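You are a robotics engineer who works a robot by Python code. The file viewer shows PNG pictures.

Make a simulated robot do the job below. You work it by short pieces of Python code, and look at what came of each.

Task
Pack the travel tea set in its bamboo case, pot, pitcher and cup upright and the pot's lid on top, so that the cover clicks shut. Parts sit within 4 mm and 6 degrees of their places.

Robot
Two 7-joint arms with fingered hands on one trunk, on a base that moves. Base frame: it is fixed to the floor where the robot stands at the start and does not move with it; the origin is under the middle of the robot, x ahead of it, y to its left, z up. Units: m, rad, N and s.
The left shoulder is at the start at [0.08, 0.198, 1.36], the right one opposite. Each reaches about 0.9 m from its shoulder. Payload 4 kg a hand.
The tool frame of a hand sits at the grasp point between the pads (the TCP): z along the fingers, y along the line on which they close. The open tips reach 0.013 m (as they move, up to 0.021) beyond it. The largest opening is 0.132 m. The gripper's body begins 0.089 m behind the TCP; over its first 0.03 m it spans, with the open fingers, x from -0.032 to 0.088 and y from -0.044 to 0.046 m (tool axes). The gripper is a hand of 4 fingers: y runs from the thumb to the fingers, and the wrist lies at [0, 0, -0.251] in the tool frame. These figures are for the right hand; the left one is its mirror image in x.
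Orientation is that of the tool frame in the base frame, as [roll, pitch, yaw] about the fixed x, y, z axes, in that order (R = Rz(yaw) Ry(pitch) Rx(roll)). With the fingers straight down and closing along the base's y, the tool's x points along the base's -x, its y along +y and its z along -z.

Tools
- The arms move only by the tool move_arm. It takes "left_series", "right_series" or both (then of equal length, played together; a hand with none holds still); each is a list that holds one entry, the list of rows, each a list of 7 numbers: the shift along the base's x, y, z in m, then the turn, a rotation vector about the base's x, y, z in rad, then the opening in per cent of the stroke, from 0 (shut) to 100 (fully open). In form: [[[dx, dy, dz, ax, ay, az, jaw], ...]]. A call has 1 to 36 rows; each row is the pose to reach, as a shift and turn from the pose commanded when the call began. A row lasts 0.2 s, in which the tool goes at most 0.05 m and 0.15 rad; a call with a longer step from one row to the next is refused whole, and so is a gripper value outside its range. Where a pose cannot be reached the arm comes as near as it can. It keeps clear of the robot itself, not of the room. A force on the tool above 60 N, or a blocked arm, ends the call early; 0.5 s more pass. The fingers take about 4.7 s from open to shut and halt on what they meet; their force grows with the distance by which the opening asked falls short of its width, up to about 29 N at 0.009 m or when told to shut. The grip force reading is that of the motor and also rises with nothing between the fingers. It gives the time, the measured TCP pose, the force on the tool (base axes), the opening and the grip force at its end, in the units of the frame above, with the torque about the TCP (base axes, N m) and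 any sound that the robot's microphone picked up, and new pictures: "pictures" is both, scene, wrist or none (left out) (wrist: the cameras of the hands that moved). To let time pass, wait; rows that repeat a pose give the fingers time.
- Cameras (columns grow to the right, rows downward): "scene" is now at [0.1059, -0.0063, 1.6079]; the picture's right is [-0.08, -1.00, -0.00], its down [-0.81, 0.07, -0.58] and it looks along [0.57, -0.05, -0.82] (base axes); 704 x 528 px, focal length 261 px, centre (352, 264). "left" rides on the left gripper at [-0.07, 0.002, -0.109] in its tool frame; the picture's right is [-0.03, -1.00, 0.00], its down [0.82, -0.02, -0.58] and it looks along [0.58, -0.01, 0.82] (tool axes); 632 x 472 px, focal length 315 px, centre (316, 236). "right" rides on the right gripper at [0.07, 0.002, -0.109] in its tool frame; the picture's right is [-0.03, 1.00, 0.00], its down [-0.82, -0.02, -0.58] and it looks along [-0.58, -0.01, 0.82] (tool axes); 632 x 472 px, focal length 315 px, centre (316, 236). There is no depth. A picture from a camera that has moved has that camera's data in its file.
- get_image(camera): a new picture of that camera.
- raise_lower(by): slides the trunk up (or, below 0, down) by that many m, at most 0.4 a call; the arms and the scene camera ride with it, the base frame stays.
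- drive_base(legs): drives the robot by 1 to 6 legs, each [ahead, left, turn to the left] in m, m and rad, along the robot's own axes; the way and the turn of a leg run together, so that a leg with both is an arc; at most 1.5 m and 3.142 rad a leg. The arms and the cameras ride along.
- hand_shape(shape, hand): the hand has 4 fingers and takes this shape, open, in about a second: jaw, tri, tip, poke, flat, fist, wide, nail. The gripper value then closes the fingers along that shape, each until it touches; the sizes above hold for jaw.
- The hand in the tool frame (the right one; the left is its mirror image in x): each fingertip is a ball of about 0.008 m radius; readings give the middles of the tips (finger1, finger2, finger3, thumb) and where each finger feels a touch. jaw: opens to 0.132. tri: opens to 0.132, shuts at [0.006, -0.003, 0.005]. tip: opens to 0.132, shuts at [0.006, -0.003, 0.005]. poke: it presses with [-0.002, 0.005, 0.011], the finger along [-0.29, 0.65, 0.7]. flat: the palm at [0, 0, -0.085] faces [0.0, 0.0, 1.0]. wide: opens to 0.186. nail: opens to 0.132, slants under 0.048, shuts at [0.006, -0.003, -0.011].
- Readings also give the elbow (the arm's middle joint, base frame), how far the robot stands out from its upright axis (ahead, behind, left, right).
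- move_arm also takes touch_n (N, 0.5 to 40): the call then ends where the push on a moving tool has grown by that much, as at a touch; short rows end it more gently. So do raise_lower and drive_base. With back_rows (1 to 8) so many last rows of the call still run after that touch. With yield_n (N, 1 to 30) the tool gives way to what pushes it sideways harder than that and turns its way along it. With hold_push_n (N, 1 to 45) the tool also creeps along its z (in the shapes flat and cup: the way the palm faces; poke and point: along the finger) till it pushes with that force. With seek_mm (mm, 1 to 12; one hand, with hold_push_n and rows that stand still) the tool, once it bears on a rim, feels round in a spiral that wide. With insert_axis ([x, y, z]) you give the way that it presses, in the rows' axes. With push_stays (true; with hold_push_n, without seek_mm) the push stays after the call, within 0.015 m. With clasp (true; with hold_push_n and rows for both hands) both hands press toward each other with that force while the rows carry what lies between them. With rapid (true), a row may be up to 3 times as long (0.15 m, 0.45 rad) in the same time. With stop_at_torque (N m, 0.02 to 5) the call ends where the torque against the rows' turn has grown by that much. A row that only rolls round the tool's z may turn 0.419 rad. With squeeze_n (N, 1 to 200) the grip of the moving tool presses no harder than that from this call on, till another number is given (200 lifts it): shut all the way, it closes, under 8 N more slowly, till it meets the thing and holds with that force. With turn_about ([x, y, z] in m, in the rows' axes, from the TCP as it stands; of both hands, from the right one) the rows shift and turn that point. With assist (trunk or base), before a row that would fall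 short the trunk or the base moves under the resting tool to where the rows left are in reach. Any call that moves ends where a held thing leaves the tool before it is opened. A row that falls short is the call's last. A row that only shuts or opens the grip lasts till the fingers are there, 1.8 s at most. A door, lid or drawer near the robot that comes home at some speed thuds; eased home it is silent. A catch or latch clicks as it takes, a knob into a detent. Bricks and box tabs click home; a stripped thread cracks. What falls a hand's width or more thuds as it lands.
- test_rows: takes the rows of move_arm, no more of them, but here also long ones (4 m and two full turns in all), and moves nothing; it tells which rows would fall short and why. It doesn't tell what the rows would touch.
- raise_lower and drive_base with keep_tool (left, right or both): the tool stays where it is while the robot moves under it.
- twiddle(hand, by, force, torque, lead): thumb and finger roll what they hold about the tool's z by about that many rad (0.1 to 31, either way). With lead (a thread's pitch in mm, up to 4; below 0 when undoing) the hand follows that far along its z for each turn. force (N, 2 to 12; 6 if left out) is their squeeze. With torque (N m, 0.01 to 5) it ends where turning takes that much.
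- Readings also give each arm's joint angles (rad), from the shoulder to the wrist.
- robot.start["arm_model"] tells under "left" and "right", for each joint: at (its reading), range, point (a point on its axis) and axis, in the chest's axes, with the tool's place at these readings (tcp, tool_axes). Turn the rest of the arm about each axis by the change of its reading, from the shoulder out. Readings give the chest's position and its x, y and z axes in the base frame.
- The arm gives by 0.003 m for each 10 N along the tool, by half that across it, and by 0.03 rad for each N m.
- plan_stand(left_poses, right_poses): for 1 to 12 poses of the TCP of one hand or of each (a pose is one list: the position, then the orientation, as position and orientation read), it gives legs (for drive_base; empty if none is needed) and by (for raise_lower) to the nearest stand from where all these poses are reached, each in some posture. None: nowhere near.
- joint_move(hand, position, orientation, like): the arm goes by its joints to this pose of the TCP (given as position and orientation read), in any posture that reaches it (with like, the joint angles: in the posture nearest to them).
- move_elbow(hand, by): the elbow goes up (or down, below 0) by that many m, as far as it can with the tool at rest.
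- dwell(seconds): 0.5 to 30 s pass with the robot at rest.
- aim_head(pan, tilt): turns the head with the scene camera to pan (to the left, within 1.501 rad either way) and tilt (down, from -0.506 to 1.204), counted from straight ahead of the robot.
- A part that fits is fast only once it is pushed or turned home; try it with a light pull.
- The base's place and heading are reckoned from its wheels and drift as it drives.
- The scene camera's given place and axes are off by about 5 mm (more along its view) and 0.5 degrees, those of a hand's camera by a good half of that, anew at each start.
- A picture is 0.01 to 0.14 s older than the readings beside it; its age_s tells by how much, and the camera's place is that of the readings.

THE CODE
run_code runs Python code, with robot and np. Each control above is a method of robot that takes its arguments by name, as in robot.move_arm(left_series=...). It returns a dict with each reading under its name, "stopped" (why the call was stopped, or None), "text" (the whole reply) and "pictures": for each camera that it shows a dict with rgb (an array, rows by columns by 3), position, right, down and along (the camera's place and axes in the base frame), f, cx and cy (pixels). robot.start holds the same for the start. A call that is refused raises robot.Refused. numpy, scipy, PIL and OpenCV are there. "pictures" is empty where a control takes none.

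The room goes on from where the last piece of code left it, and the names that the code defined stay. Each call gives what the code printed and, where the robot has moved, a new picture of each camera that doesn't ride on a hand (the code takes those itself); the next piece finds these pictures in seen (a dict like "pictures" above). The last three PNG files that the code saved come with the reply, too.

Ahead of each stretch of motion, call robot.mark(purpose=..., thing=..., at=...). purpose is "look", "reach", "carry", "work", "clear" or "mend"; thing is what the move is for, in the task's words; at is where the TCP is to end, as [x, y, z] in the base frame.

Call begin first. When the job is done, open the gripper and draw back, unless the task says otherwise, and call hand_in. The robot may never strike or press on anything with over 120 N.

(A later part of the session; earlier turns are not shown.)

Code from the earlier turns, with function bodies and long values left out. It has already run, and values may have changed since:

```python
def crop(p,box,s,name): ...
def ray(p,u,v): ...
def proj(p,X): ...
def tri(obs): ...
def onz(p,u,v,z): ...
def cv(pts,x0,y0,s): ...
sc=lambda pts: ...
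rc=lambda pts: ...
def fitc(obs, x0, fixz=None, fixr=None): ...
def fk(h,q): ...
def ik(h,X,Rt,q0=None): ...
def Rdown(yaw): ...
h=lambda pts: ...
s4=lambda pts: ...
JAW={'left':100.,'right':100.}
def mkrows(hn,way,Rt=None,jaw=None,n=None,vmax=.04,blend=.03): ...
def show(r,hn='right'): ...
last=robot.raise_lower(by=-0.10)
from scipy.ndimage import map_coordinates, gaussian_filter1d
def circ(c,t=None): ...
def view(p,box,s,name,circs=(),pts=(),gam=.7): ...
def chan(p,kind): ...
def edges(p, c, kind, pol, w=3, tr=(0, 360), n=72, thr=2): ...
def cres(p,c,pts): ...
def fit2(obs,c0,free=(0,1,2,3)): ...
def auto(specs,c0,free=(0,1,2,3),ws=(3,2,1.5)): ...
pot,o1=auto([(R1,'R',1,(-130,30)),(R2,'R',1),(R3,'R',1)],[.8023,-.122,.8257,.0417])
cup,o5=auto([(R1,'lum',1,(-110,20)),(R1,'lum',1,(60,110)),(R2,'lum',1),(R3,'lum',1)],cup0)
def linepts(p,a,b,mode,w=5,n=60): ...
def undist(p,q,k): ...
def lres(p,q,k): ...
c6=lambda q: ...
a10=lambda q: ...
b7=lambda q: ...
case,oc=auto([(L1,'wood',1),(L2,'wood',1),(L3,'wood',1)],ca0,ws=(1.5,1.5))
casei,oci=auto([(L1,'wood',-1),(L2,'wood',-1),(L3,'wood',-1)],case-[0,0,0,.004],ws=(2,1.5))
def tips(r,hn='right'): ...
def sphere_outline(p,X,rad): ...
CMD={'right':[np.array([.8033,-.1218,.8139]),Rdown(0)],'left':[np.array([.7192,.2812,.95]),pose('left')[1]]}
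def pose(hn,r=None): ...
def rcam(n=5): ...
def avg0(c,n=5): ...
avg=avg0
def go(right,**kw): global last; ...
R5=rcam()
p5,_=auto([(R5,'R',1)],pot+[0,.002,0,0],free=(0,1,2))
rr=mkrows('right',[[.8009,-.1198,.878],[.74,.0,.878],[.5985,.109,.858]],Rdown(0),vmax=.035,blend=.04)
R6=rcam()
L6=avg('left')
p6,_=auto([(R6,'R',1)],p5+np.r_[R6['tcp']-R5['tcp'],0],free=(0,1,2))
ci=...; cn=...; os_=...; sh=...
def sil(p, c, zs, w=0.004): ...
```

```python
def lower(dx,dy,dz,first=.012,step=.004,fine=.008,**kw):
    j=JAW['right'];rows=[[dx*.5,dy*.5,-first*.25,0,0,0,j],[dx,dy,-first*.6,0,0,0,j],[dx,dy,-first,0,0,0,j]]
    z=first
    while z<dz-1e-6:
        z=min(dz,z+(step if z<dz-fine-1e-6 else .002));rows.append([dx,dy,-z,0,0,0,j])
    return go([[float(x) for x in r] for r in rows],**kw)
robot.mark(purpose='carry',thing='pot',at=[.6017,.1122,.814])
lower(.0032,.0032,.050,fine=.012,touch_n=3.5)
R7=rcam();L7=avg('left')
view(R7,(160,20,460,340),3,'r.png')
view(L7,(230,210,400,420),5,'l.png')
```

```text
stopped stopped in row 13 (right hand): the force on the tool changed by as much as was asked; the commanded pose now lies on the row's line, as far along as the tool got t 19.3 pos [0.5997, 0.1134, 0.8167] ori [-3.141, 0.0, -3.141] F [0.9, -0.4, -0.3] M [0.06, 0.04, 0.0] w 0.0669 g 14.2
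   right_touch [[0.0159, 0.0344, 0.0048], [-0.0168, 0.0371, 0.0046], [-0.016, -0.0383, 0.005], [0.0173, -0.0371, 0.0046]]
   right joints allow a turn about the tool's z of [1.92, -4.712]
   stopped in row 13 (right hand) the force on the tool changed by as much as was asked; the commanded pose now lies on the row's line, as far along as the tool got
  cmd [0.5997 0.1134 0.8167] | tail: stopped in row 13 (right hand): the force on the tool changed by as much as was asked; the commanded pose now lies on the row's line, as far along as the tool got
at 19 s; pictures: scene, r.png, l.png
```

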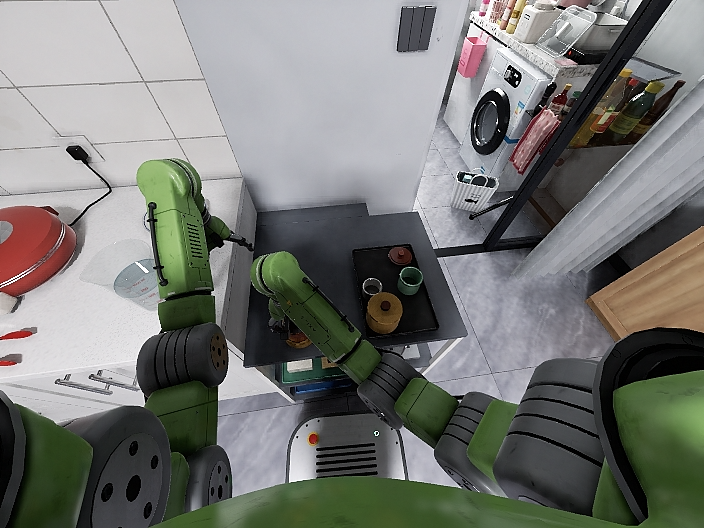

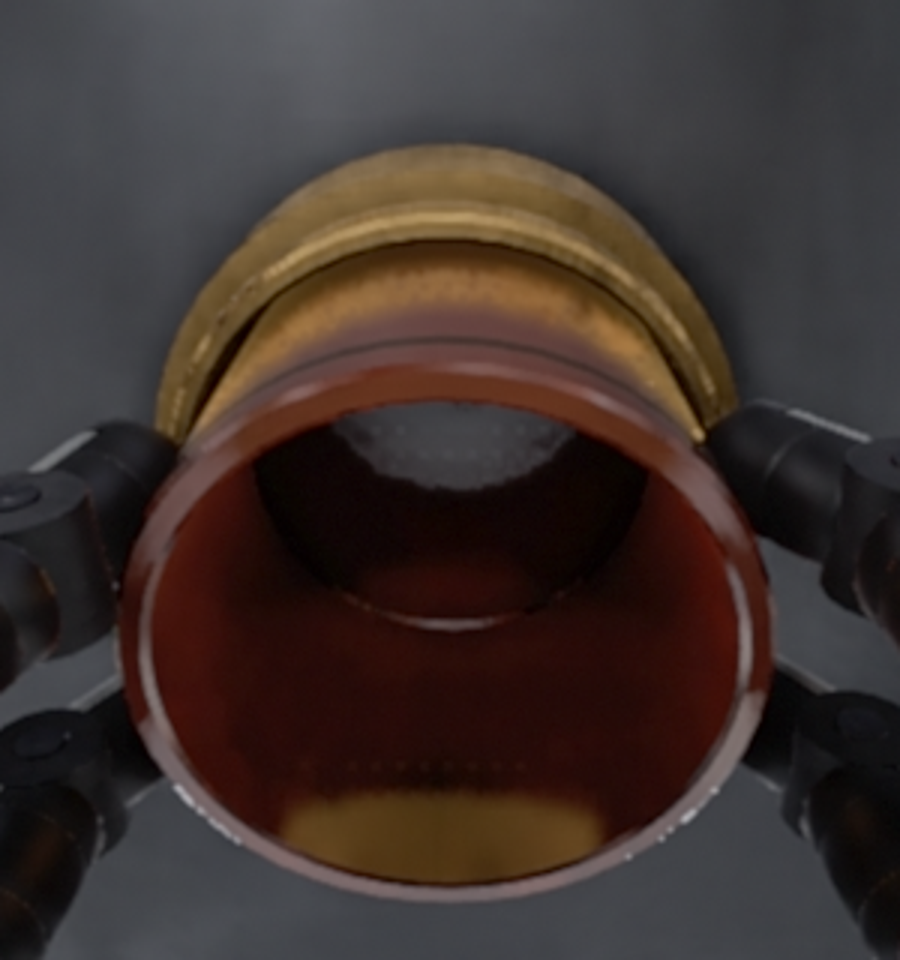

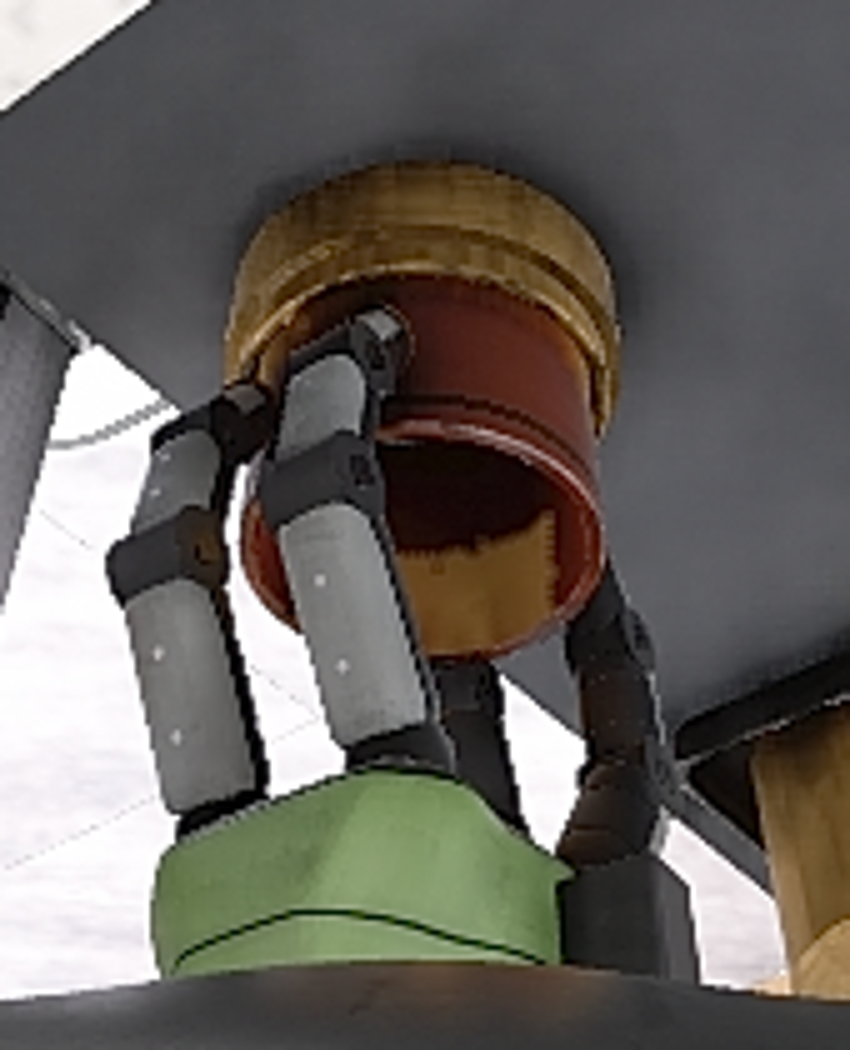

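```python
print(R7['given']-R7['R']@[.07,.002,-.109])
CMD['right'][0]=np.array([.6017,.1122,.816])
robot.mark(purpose='clear',thing='pot',at=[.6017,.1122,.87])
go([[0,0,0,0,0,0,64]])
R8=rcam();L8=avg('left')
potc,_=auto([(R8,'R',1)],[.6025,.1117,.831,.0407],free=(0,1,2))
view(R8,(160,20,460,340),3,'a.png',[potc])
robot.mark(purpose='reach',thing='pitcher',at=[.7317,-.2357,.820])
rr=mkrows('right',[[.6017,.1122,.885],[.7317,-.2357,.885],[.7317,-.2357,.820]],Rdown(0),vmax=.042,blend=.035)
t=robot.test_rows(right_series=[rr])['text'];print(len(rr),t)
assert 'every row' in t
go(rr)
R9=rcam()
pit9,_=auto([(R9,'G',1,(-120,120))],[.7317,-.2357,.817,.0357],free=(0,1,2),ws=(5,3,2,1.5))
view(R9,(0,0,632,472),2,'r.png',[pit9,pit9-[0,0,0,.004],pit9-[0,0,.061,0]])
```

```text
[0.60140121 0.11097689 0.8164012 ]
stopped None t 20.5 pos [0.6, 0.1127, 0.8177] ori [-3.141, 0.0, -3.141] F [0.0, 0.3, 0.2] M [0.02, 0.0, -0.01] w 0.0834 g 0.1
   left_mean force [-0.06, 0.1, -0.08]
   right_mean force [-0.13, 0.25, -0.13]
   right joints allow a turn about the tool's z of [1.92, -4.712]
  cmd [0.6017 0.1122 0.816 ] | tail: head pan, tilt: [-0.08, 0.955]
[0.6016 0.1118 0.8316 0.0407] med 0.19 n 60
18 every row is in reach
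right fingertips at the last pose, as now bent (base frame): [[0.713, -0.185, 0.815], [0.749, -0.185, 0.816], [0.749, -0.286, 0.816], [0.713, -0.285, 0.816]]
stopped None t 24.5 pos [0.7303, -0.2344, 0.8208] ori [-3.141, 0.0, -3.141] F [-0.1, 0.3, -0.5] M [0.03, 0.0, -0.01] w 0.0829 g 0.0
   right joints allow a turn about the tool's z of [2.618, -3.84]
  cmd [ 0.7317 -0.2357  0.82  ] | tail: head pan, tilt: [-0.08, 0.955]
[ 0.7334 -0.2357  0.8153  0.0357] med 0.19 n 72
at 25 s; pictures: scene, a.png, r.png
```

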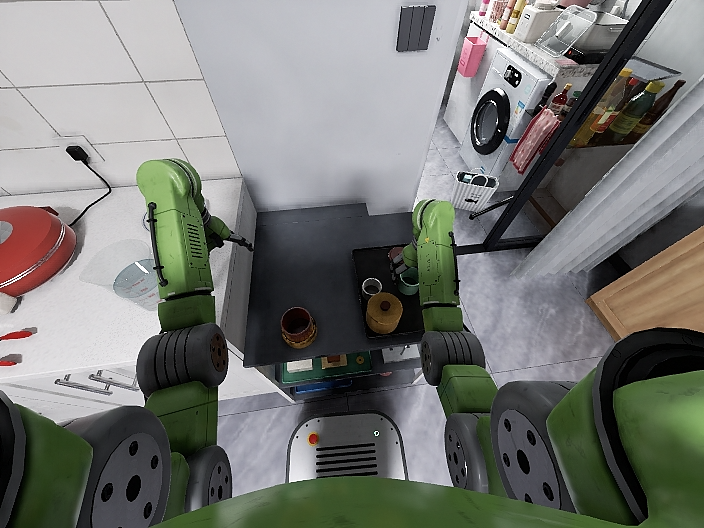

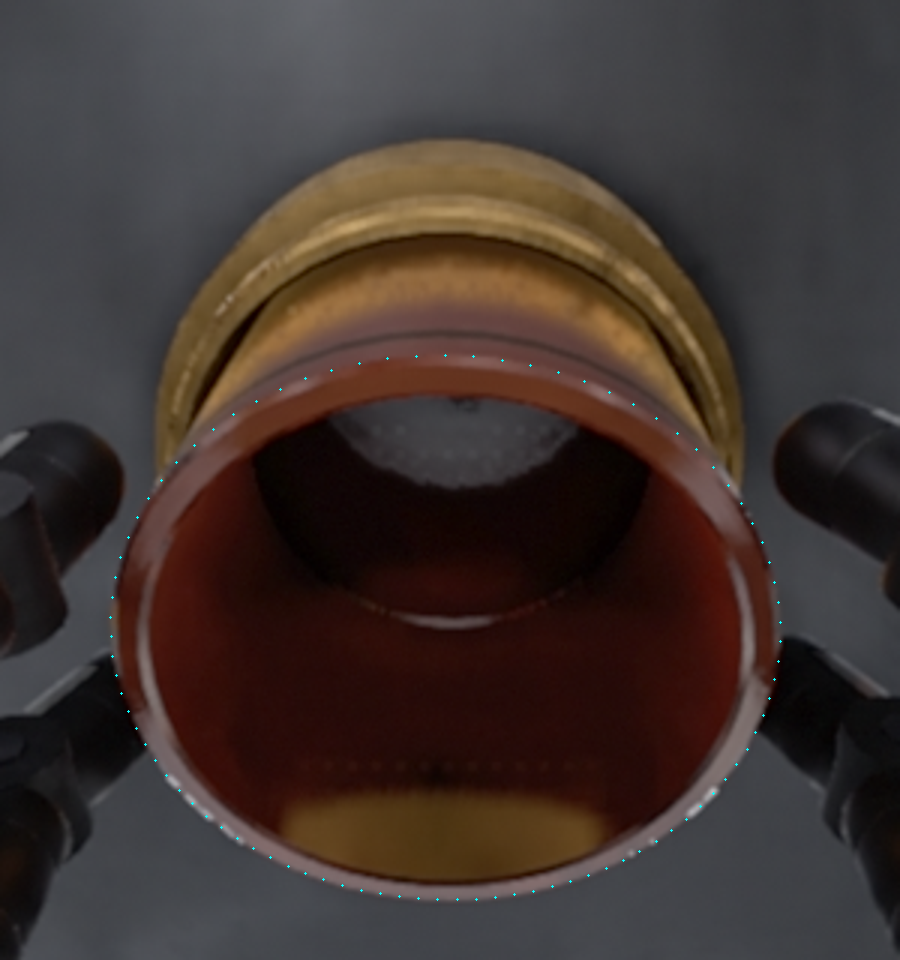

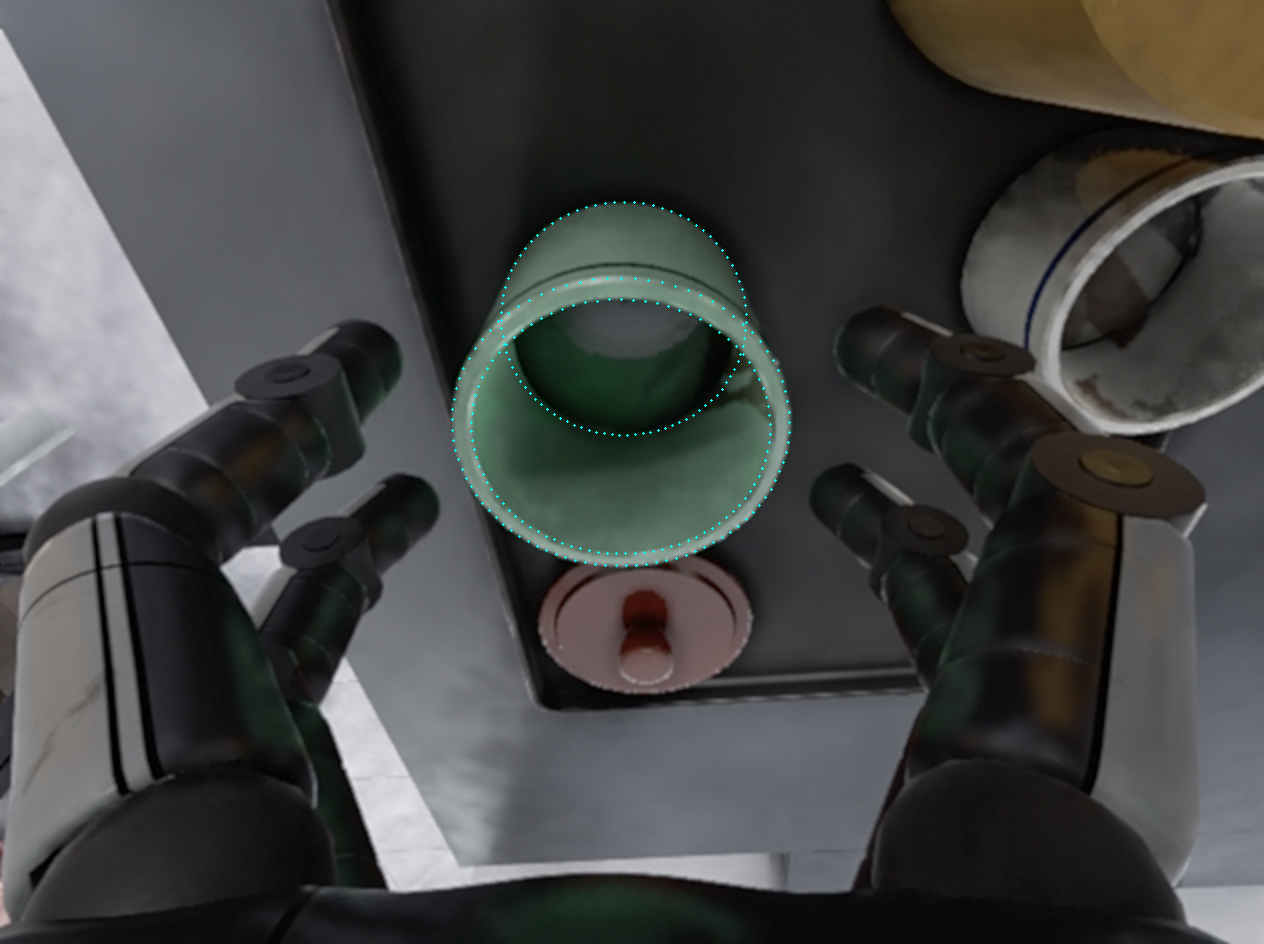

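```python
robot.mark(purpose='reach',thing='pitcher',at=[.7325,-.2355,.815])
d=[.0008,.0002,-.005,0,0,0]
go([d+[58],d+[0],d+[0]],squeeze_n=11)
print(last['right_fingertips'])
R10=rcam()
pit10,_=auto([(R10,'G',1,(-120,120))],pit9,free=(0,1,2),ws=(4,2,1.5));print(pit10[:3]-R10['tcp'])
view(R10,(160,60,460,320),4,'r.png',[pit10,pit10-[0,0,0,.004],pit10-[0,0,.061,0]])
```

```text
stopped None t 26.5 pos [0.73, -0.2354, 0.8158] ori [-3.141, 0.0, -3.141] F [-0.6, 0.5, -0.3] M [0.0, 0.0, 0.01] w 0.0567 g 10.8
   left_mean force [-0.05, 0.02, 0.02]
   right_mean force [0.27, 0.28, 0.47]
   right_touch [[0.0148, 0.031, 0.0044], [-0.0157, 0.0306, 0.005], [-0.016, -0.0322, 0.0054], [0.0161, -0.0308, 0.0053]]
   right joints allow a turn about the tool's z of [2.618, -3.84]
  cmd [ 0.7325 -0.2355  0.815 ] | tail: head pan, tilt: [-0.08, 0.955]
[[0.0178, 0.0355, 0.0051], [-0.0179, 0.0357, 0.0048], [-0.0184, -0.0371, 0.005], [0.0194, -0.0366, 0.0046]]
[ 0.7339 -0.2358  0.8154  0.0357] med 0.26 n 66
[ 0.00142876 -0.0003031   0.00037741]
at 27 s; pictures: scene, r.png
```

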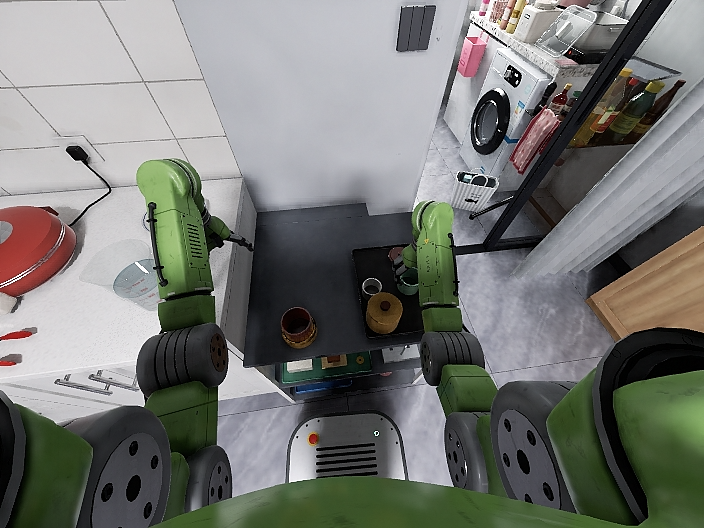

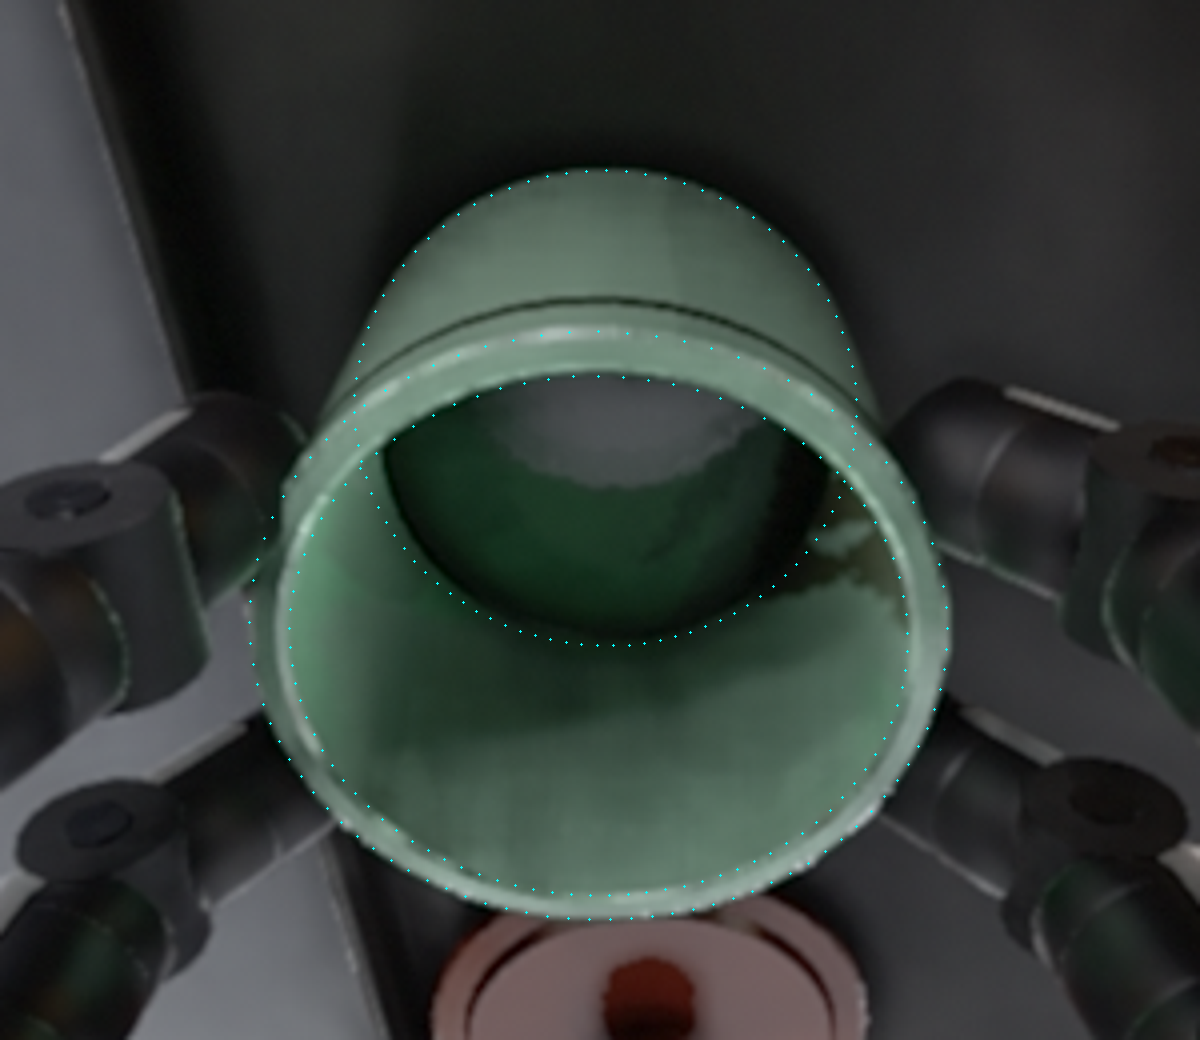

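```python
tgt=[.6008,.1121,.905]
rr=mkrows('right',[[.7325,-.2355,.922],[.66,.0,.922],tgt],Rdown(0),vmax=.038,blend=.045)
t=robot.test_rows(right_series=[rr])['text'];print(len(rr),t);assert 'every row' in t
robot.mark(purpose='carry',thing='pitcher',at=tgt)
go(rr)
R11=rcam();L11=avg('left')
pit11,_=auto([(R11,'G',1,(-120,120))],pit10+np.r_[R11['tcp']-R10['tcp'],0],free=(0,1,2),ws=(4,2,1.5));print(pit11[:3]-R11['tcp'])
view(R11,(180,60,440,310),5,'r.png',[pit11,pit11-[0,0,.061,0],potc,potc-[0,0,0,.004]])
view(L11,(230,210,400,420),5,'l.png',[pit11-[0,0,.061,0],potc])
```

```text
19 every row is in reach
right fingertips at the last pose, as now bent (base frame): [[0.582, 0.148, 0.901], [0.618, 0.148, 0.901], [0.618, 0.075, 0.901], [0.581, 0.076, 0.901]]
stopped None t 30.8 pos [0.5985, 0.1138, 0.9055] ori [-3.139, 0.0, 3.14] F [-0.7, 0.0, -1.2] M [0.02, 0.05, -0.02] w 0.0567 g 11.3
   right_touch [[0.0146, 0.0309, 0.0054], [-0.0162, 0.0308, 0.0052], [-0.0163, -0.0319, 0.0044], [0.0166, -0.0306, 0.0055]]
   right joints allow a turn about the tool's z of [1.92, -4.363]
  cmd [0.6008 0.1121 0.905 ] | tail: head pan, tilt: [-0.08, 0.955]
[0.6017 0.1118 0.9057 0.0357] med 0.3 n 65
[ 0.00094248 -0.00034436  0.00073597]
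at 31 s; pictures: scene, r.png, l.png
```

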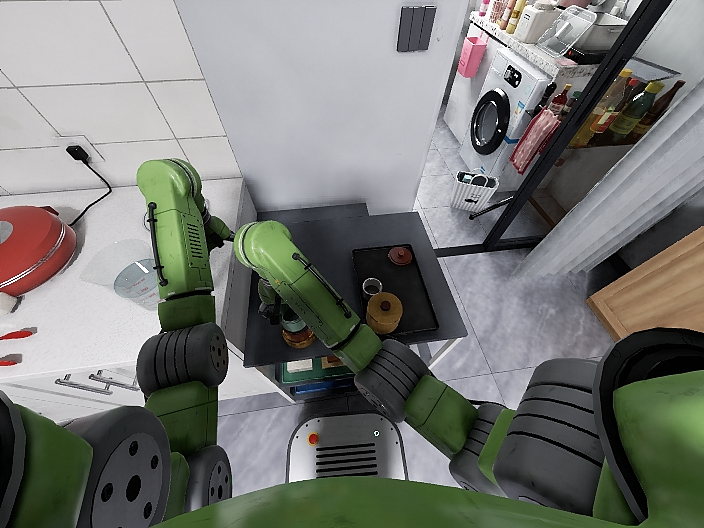

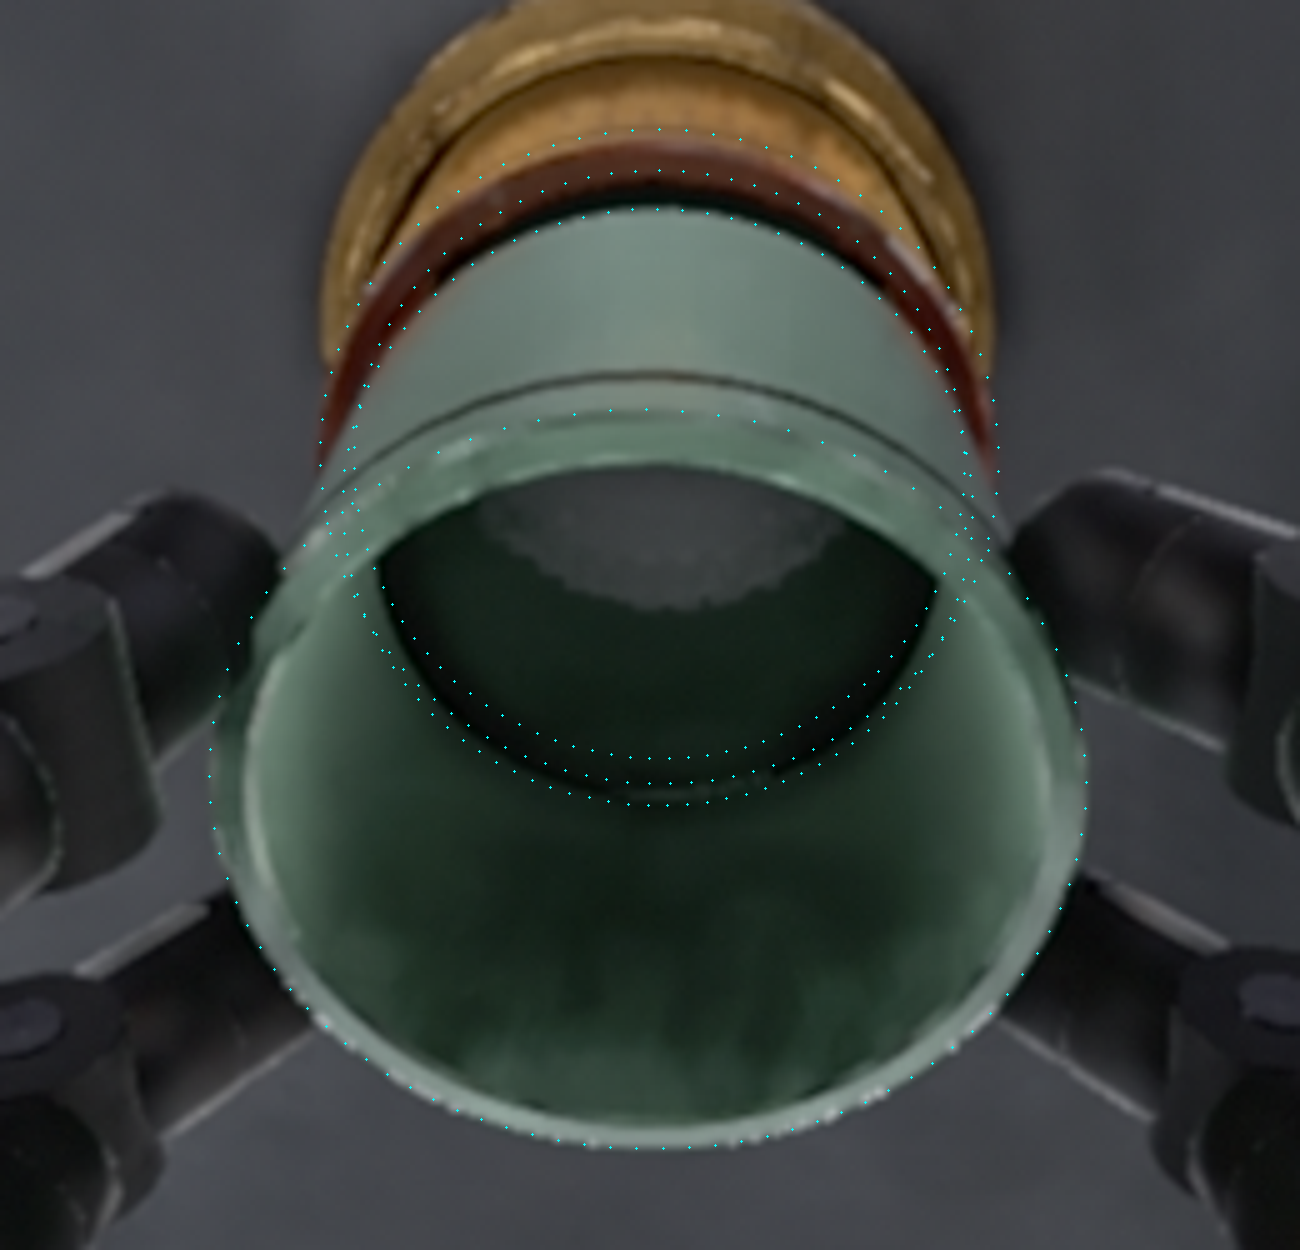

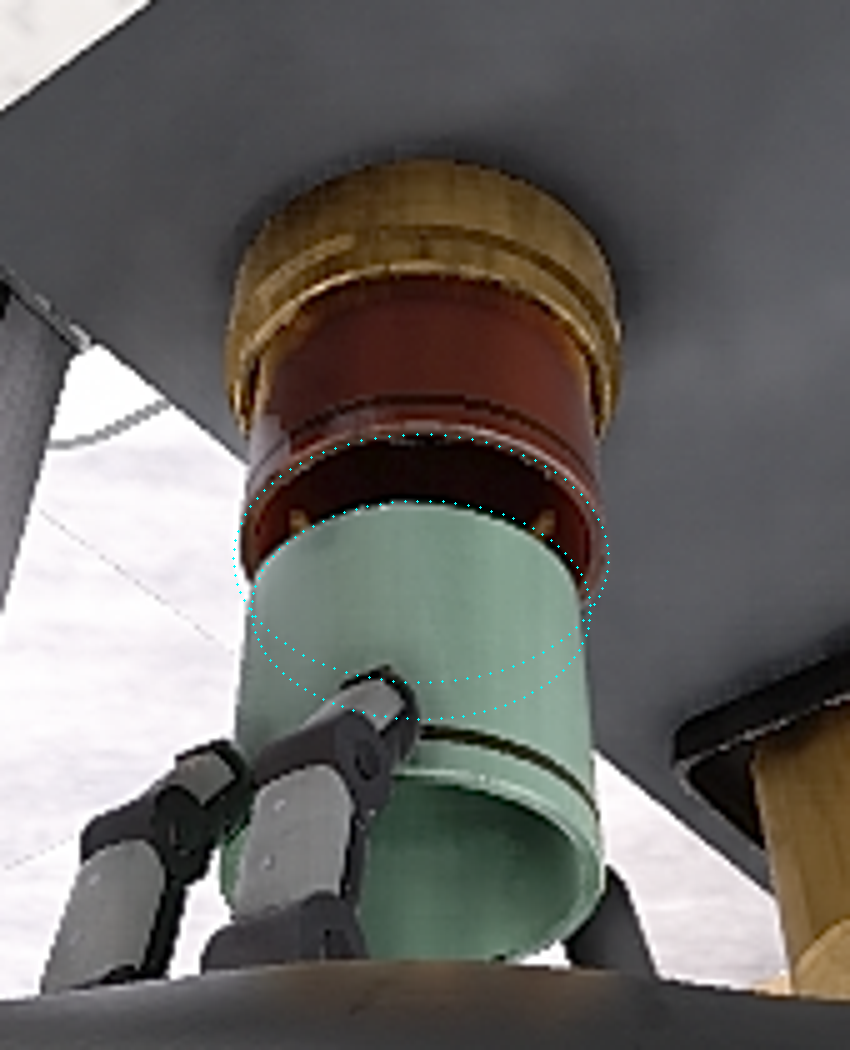

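```python
a=sil(L11,potc,[.795,.805,.815,.825])
b=sil(L11,pit11,[.852,.86,.87,.88])
c1,_=auto([(R11,'lum',-1,(105,255))],potc+[.001,0,0,0],free=(0,1))
c2,_=auto([(R11,'lum',-1,(105,255))],potc+[.001,0,0,0],free=(0,1,3))
c3,_=auto([(R11,'green',1,(125,235))],pit11-[0,0,.061,0],free=(0,1))
```

```text
lat dir [ 0.823 -0.569]
[[ 0.795 -0.375 41.475]
 [ 0.805 -3.075 41.025]
 [ 0.815 -0.3   39.7  ]
 [ 0.825 -1.35  38.7  ]]
lat dir [ 0.823 -0.568]
[[ 0.852 -1.75  34.8  ]
 [ 0.86  -1.7   35.   ]
 [ 0.87  -1.675 35.025]
 [ 0.88  -0.75  35.45 ]]
[0.6033 0.111  0.8316 0.0407] med 0.6 n 71
[0.6019 0.1112 0.8316 0.0396] med 0.4 n 72
[0.6018 0.1128 0.8447 0.0357] med 0.46 n 55
at 31 s; pictures: none, as the robot has not moved
```

```python
robot.mark(purpose='carry',thing='pitcher',at=[.6018,.1113,.844])
lower(.001,-.0008,.061,first=.008,step=.005,fine=.004,touch_n=3.5)
R12=rcam();L12=avg('left')
view(R12,(180,60,440,310),4,'r.png')
view(L12,(230,210,400,420),5,'l.png')
```

```text
stopped None t 34.3 pos [0.5994, 0.1119, 0.8457] ori [3.141, 0.001, -3.141] F [-0.2, 0.2, 0.5] M [0.06, -0.04, 0.0] w 0.0563 g 10.7
   right_touch [[0.0151, 0.0327, 0.0056], [-0.0162, 0.0326, 0.0057], [-0.0163, -0.0314, 0.0046], [0.0157, -0.031, 0.0045]]
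   right joints allow a turn about the tool's z of [1.92, -4.538]
  cmd [0.6018 0.1113 0.844 ] | tail: head pan, tilt: [-0.08, 0.955]
at 34 s; pictures: scene, r.png, l.png
```

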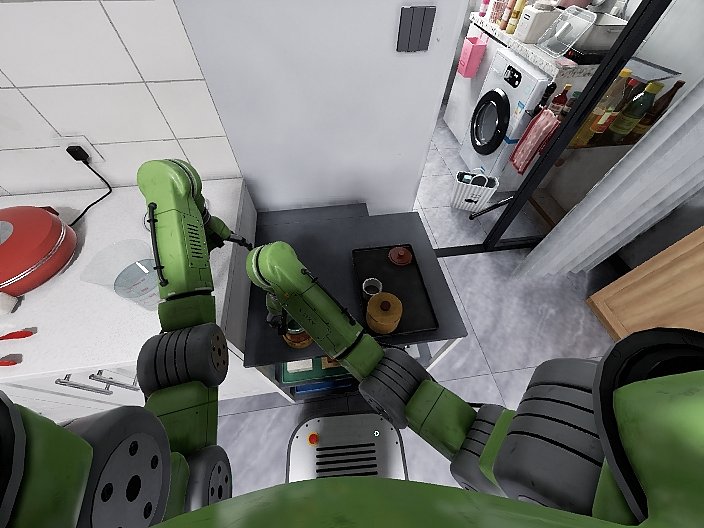

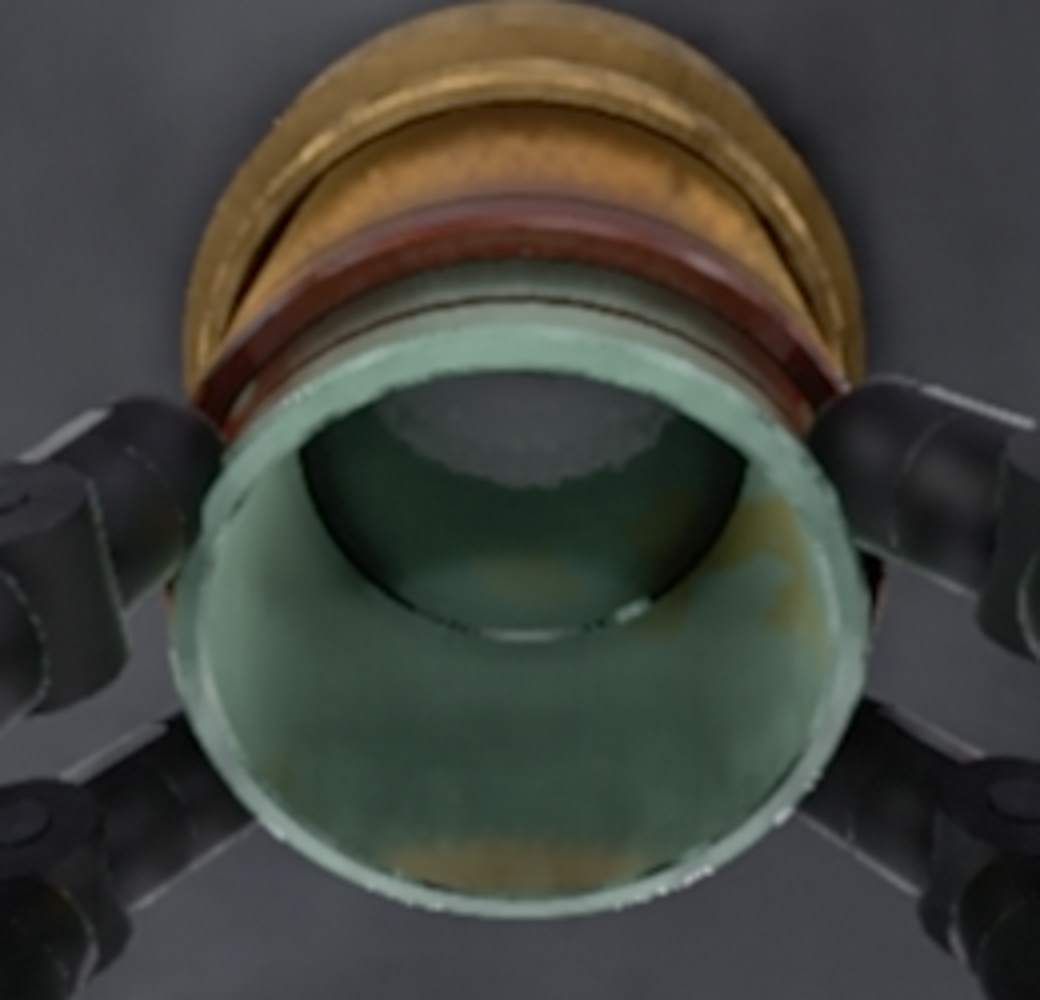

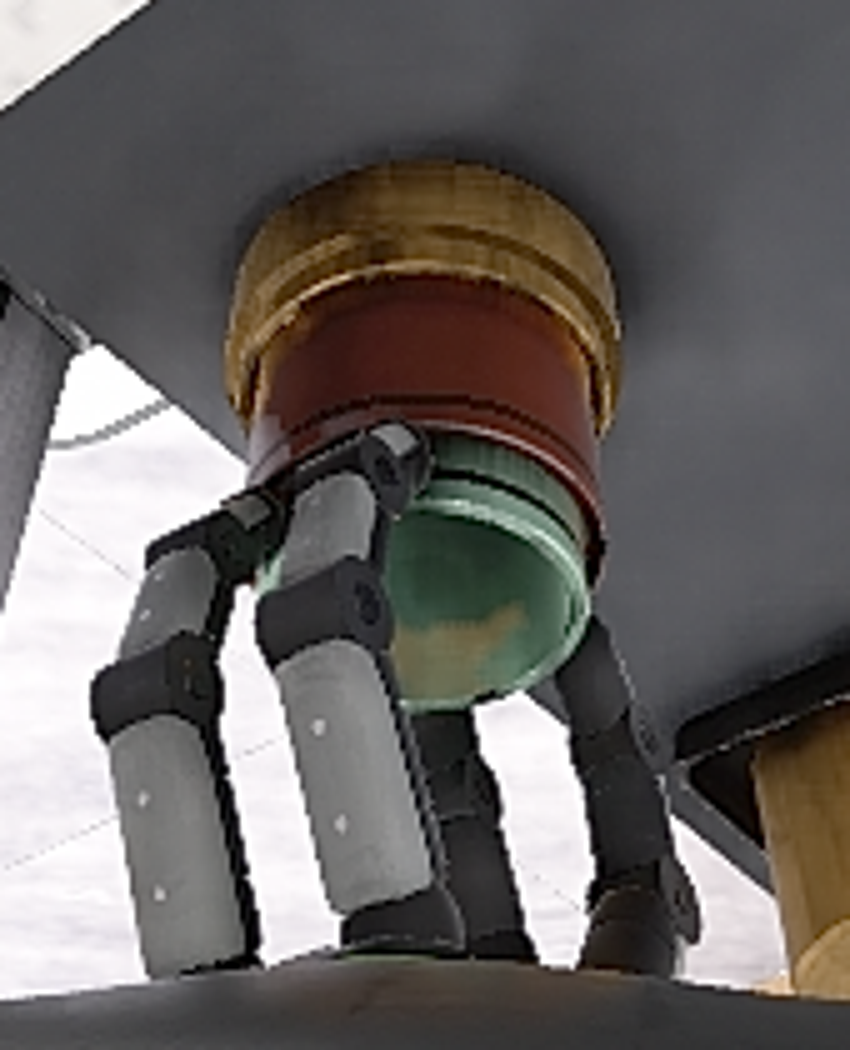

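```python
robot.mark(purpose='clear',thing='pitcher',at=[.6018,.1113,.846])
go([[0,0,0,0,0,0,46],[0,0,.001,0,0,0,52],[0,0,.002,0,0,0,52]])
print(last['text'][-600:])
R13=rcam();L13=avg('left')
view(R13,(180,60,440,310),4,'r.png')
view(L13,(230,210,400,420),5,'l.png')
```

```text
stopped None t 36.3 pos [0.6014, 0.1111, 0.8474] ori [-3.141, 0.0, -3.141] F [0.4, -0.2, -0.1] M [-0.04, 0.02, 0.03] w 0.0695 g 0.0
   right joints allow a turn about the tool's z of [1.92, -4.538]
  cmd [0.6018 0.1113 0.846 ] | tail: head pan, tilt: [-0.08, 0.955]
right_shape: jaw
right_fingertips: [[0.0173, 0.0429, 0.005], [-0.0188, 0.043, 0.0051], [-0.0181, -0.0431, 0.0054], [0.018, -0.0423, 0.005]]
right_joint angles: [-0.775, -0.075, 1.011, 1.011, 2.128, 2.538, 1.332]
right_elbow: [0.3871, -0.0972, 1.0205]
right joints allow a turn about the tool's z of: [1.92, -4.538]
trunk travel left (down, up): [-0.668, 0.172]
robot x, y, heading: [0.2035, -0.0047, 0.001]
stands out: [0.598, 0.275, 0.366, 0.292]
chest position: [0.2055, 0.0004, 1.2589]
chest axes: [[1.0, -0.0003, -0.002], [0.0003, 1.0, -0.001], [0.002, 0.001, 1.0]]
head pan, tilt: [-0.08, 0.955]
at 36 s; pictures: scene, r.png, l.png
```

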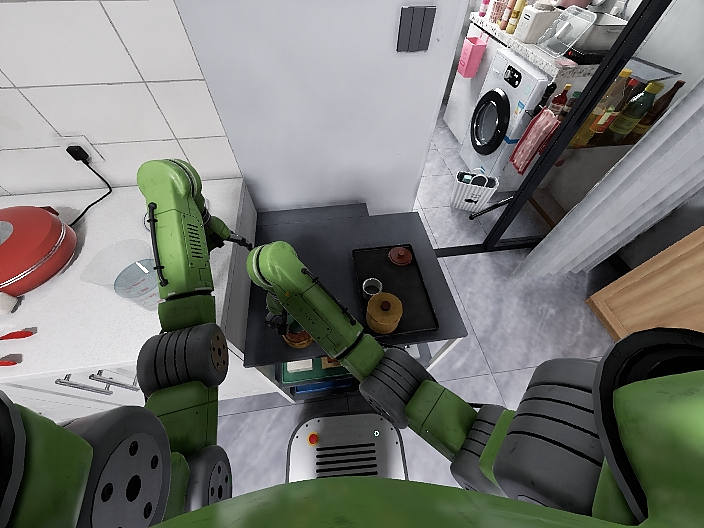

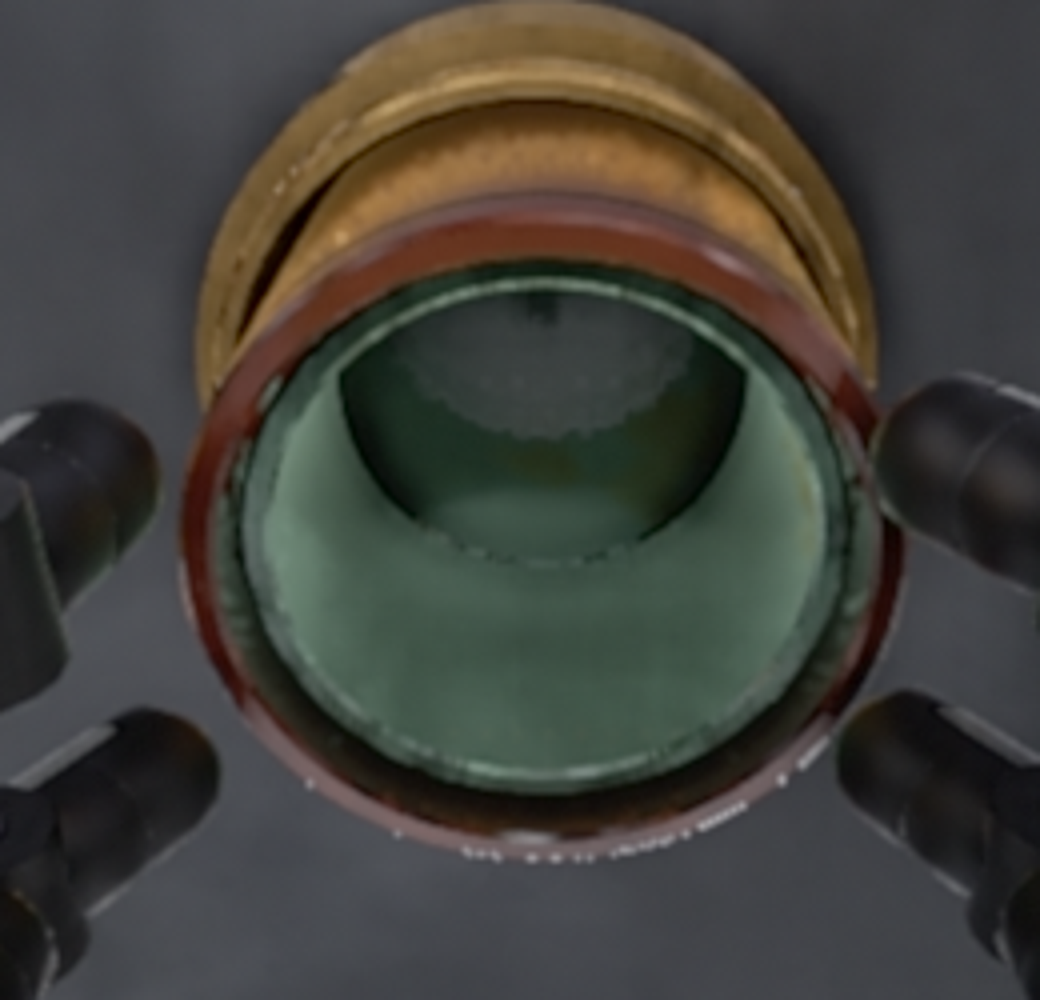

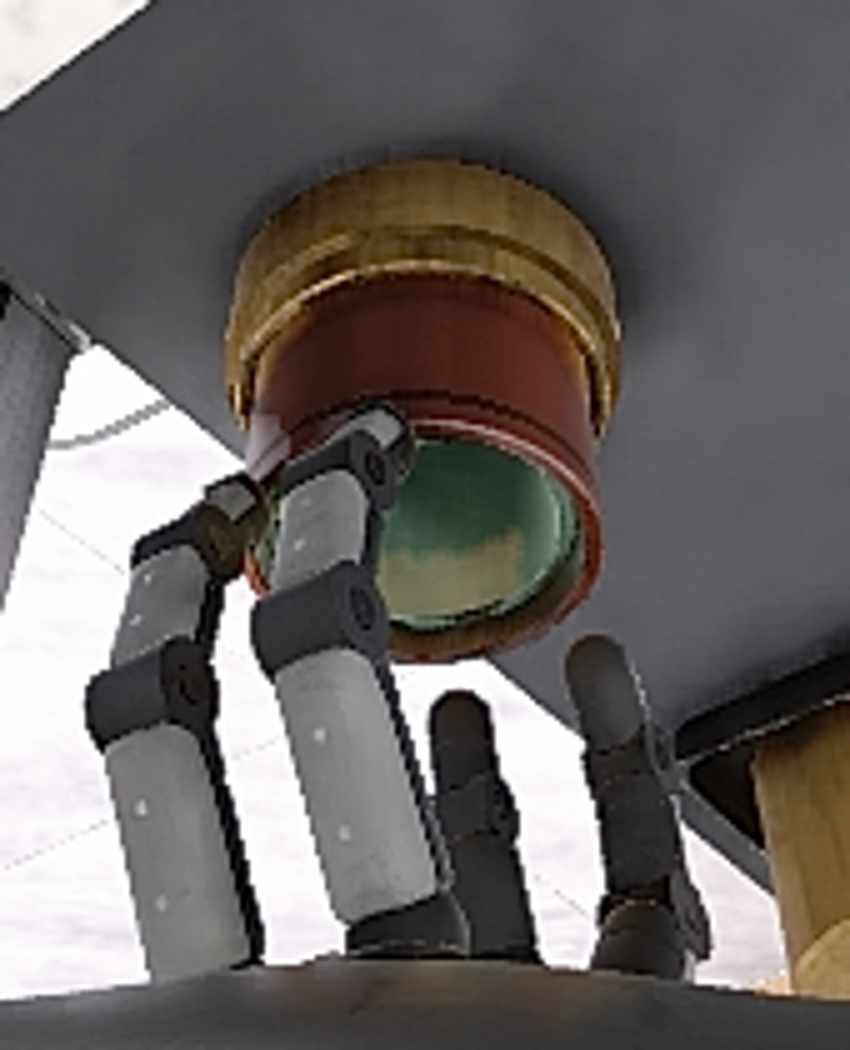

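```python
potc2,_=auto([(R13,'red',1,(40,320))],potc+[0,.001,0,0],free=(0,1,2),ws=(4,2,1.5))
pitc,_=auto([(R13,'G',1,(-110,110))],[.6025,.113,.824,.0352],free=(0,1,2),ws=(4,2,1.5))
view(R13,(180,60,440,310),3,'a.png',[potc2,pitc])
cup9,_=auto([(R9,'lum',1,(-60,40)),(R5,'lum',1)],cup+[0,.002,0,0],ws=(5,3,2))
tgt=[.7135,-.1128,.803]
rr=mkrows('right',[[.6018,.1113,.875],[.7135,-.1128,.875],tgt],Rdown(0),vmax=.04,blend=.03)
t=robot.test_rows(right_series=[rr])['text'];print(len(rr),t);assert 'every row' in t
robot.mark(purpose='reach',thing='cup',at=tgt)
go(rr)
R14=rcam()
cup14,_=auto([(R14,'lum',1,(-120,120))],[.7135,-.1128,.799,.0303],free=(0,1,2),ws=(5,3,2,1.5))
view(R14,(0,0,632,472),2,'r.png',[cup14,cup14-[0,0,0,.004],cup14-[0,0,.044,0]])
```

```text
[0.6021 0.1135 0.831  0.0407] med 0.46 n 46
[0.6031 0.1136 0.8233 0.0352] med 0.11 n 72
[ 0.7149 -0.1116  0.7987  0.0293] med 0.27 n 71
13 every row is in reach
right fingertips at the last pose, as now bent (base frame): [[0.694, -0.07, 0.799], [0.73, -0.07, 0.799], [0.73, -0.156, 0.799], [0.693, -0.156, 0.799]]
stopped None t 39.9 pos [0.714, -0.114, 0.8047] ori [-3.141, 0.0, -3.141] F [-0.1, 0.5, 0.1] M [0.0, 0.01, 0.0] w 0.0695 g 0.1
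   right joints allow a turn about the tool's z of [2.269, -4.189]
  cmd [ 0.7135 -0.1128  0.803 ] | tail: head pan, tilt: [-0.08, 0.955]
[ 0.7129 -0.112   0.7983  0.0303] med 0.21 n 71
at 40 s; pictures: scene, a.png, r.png
```

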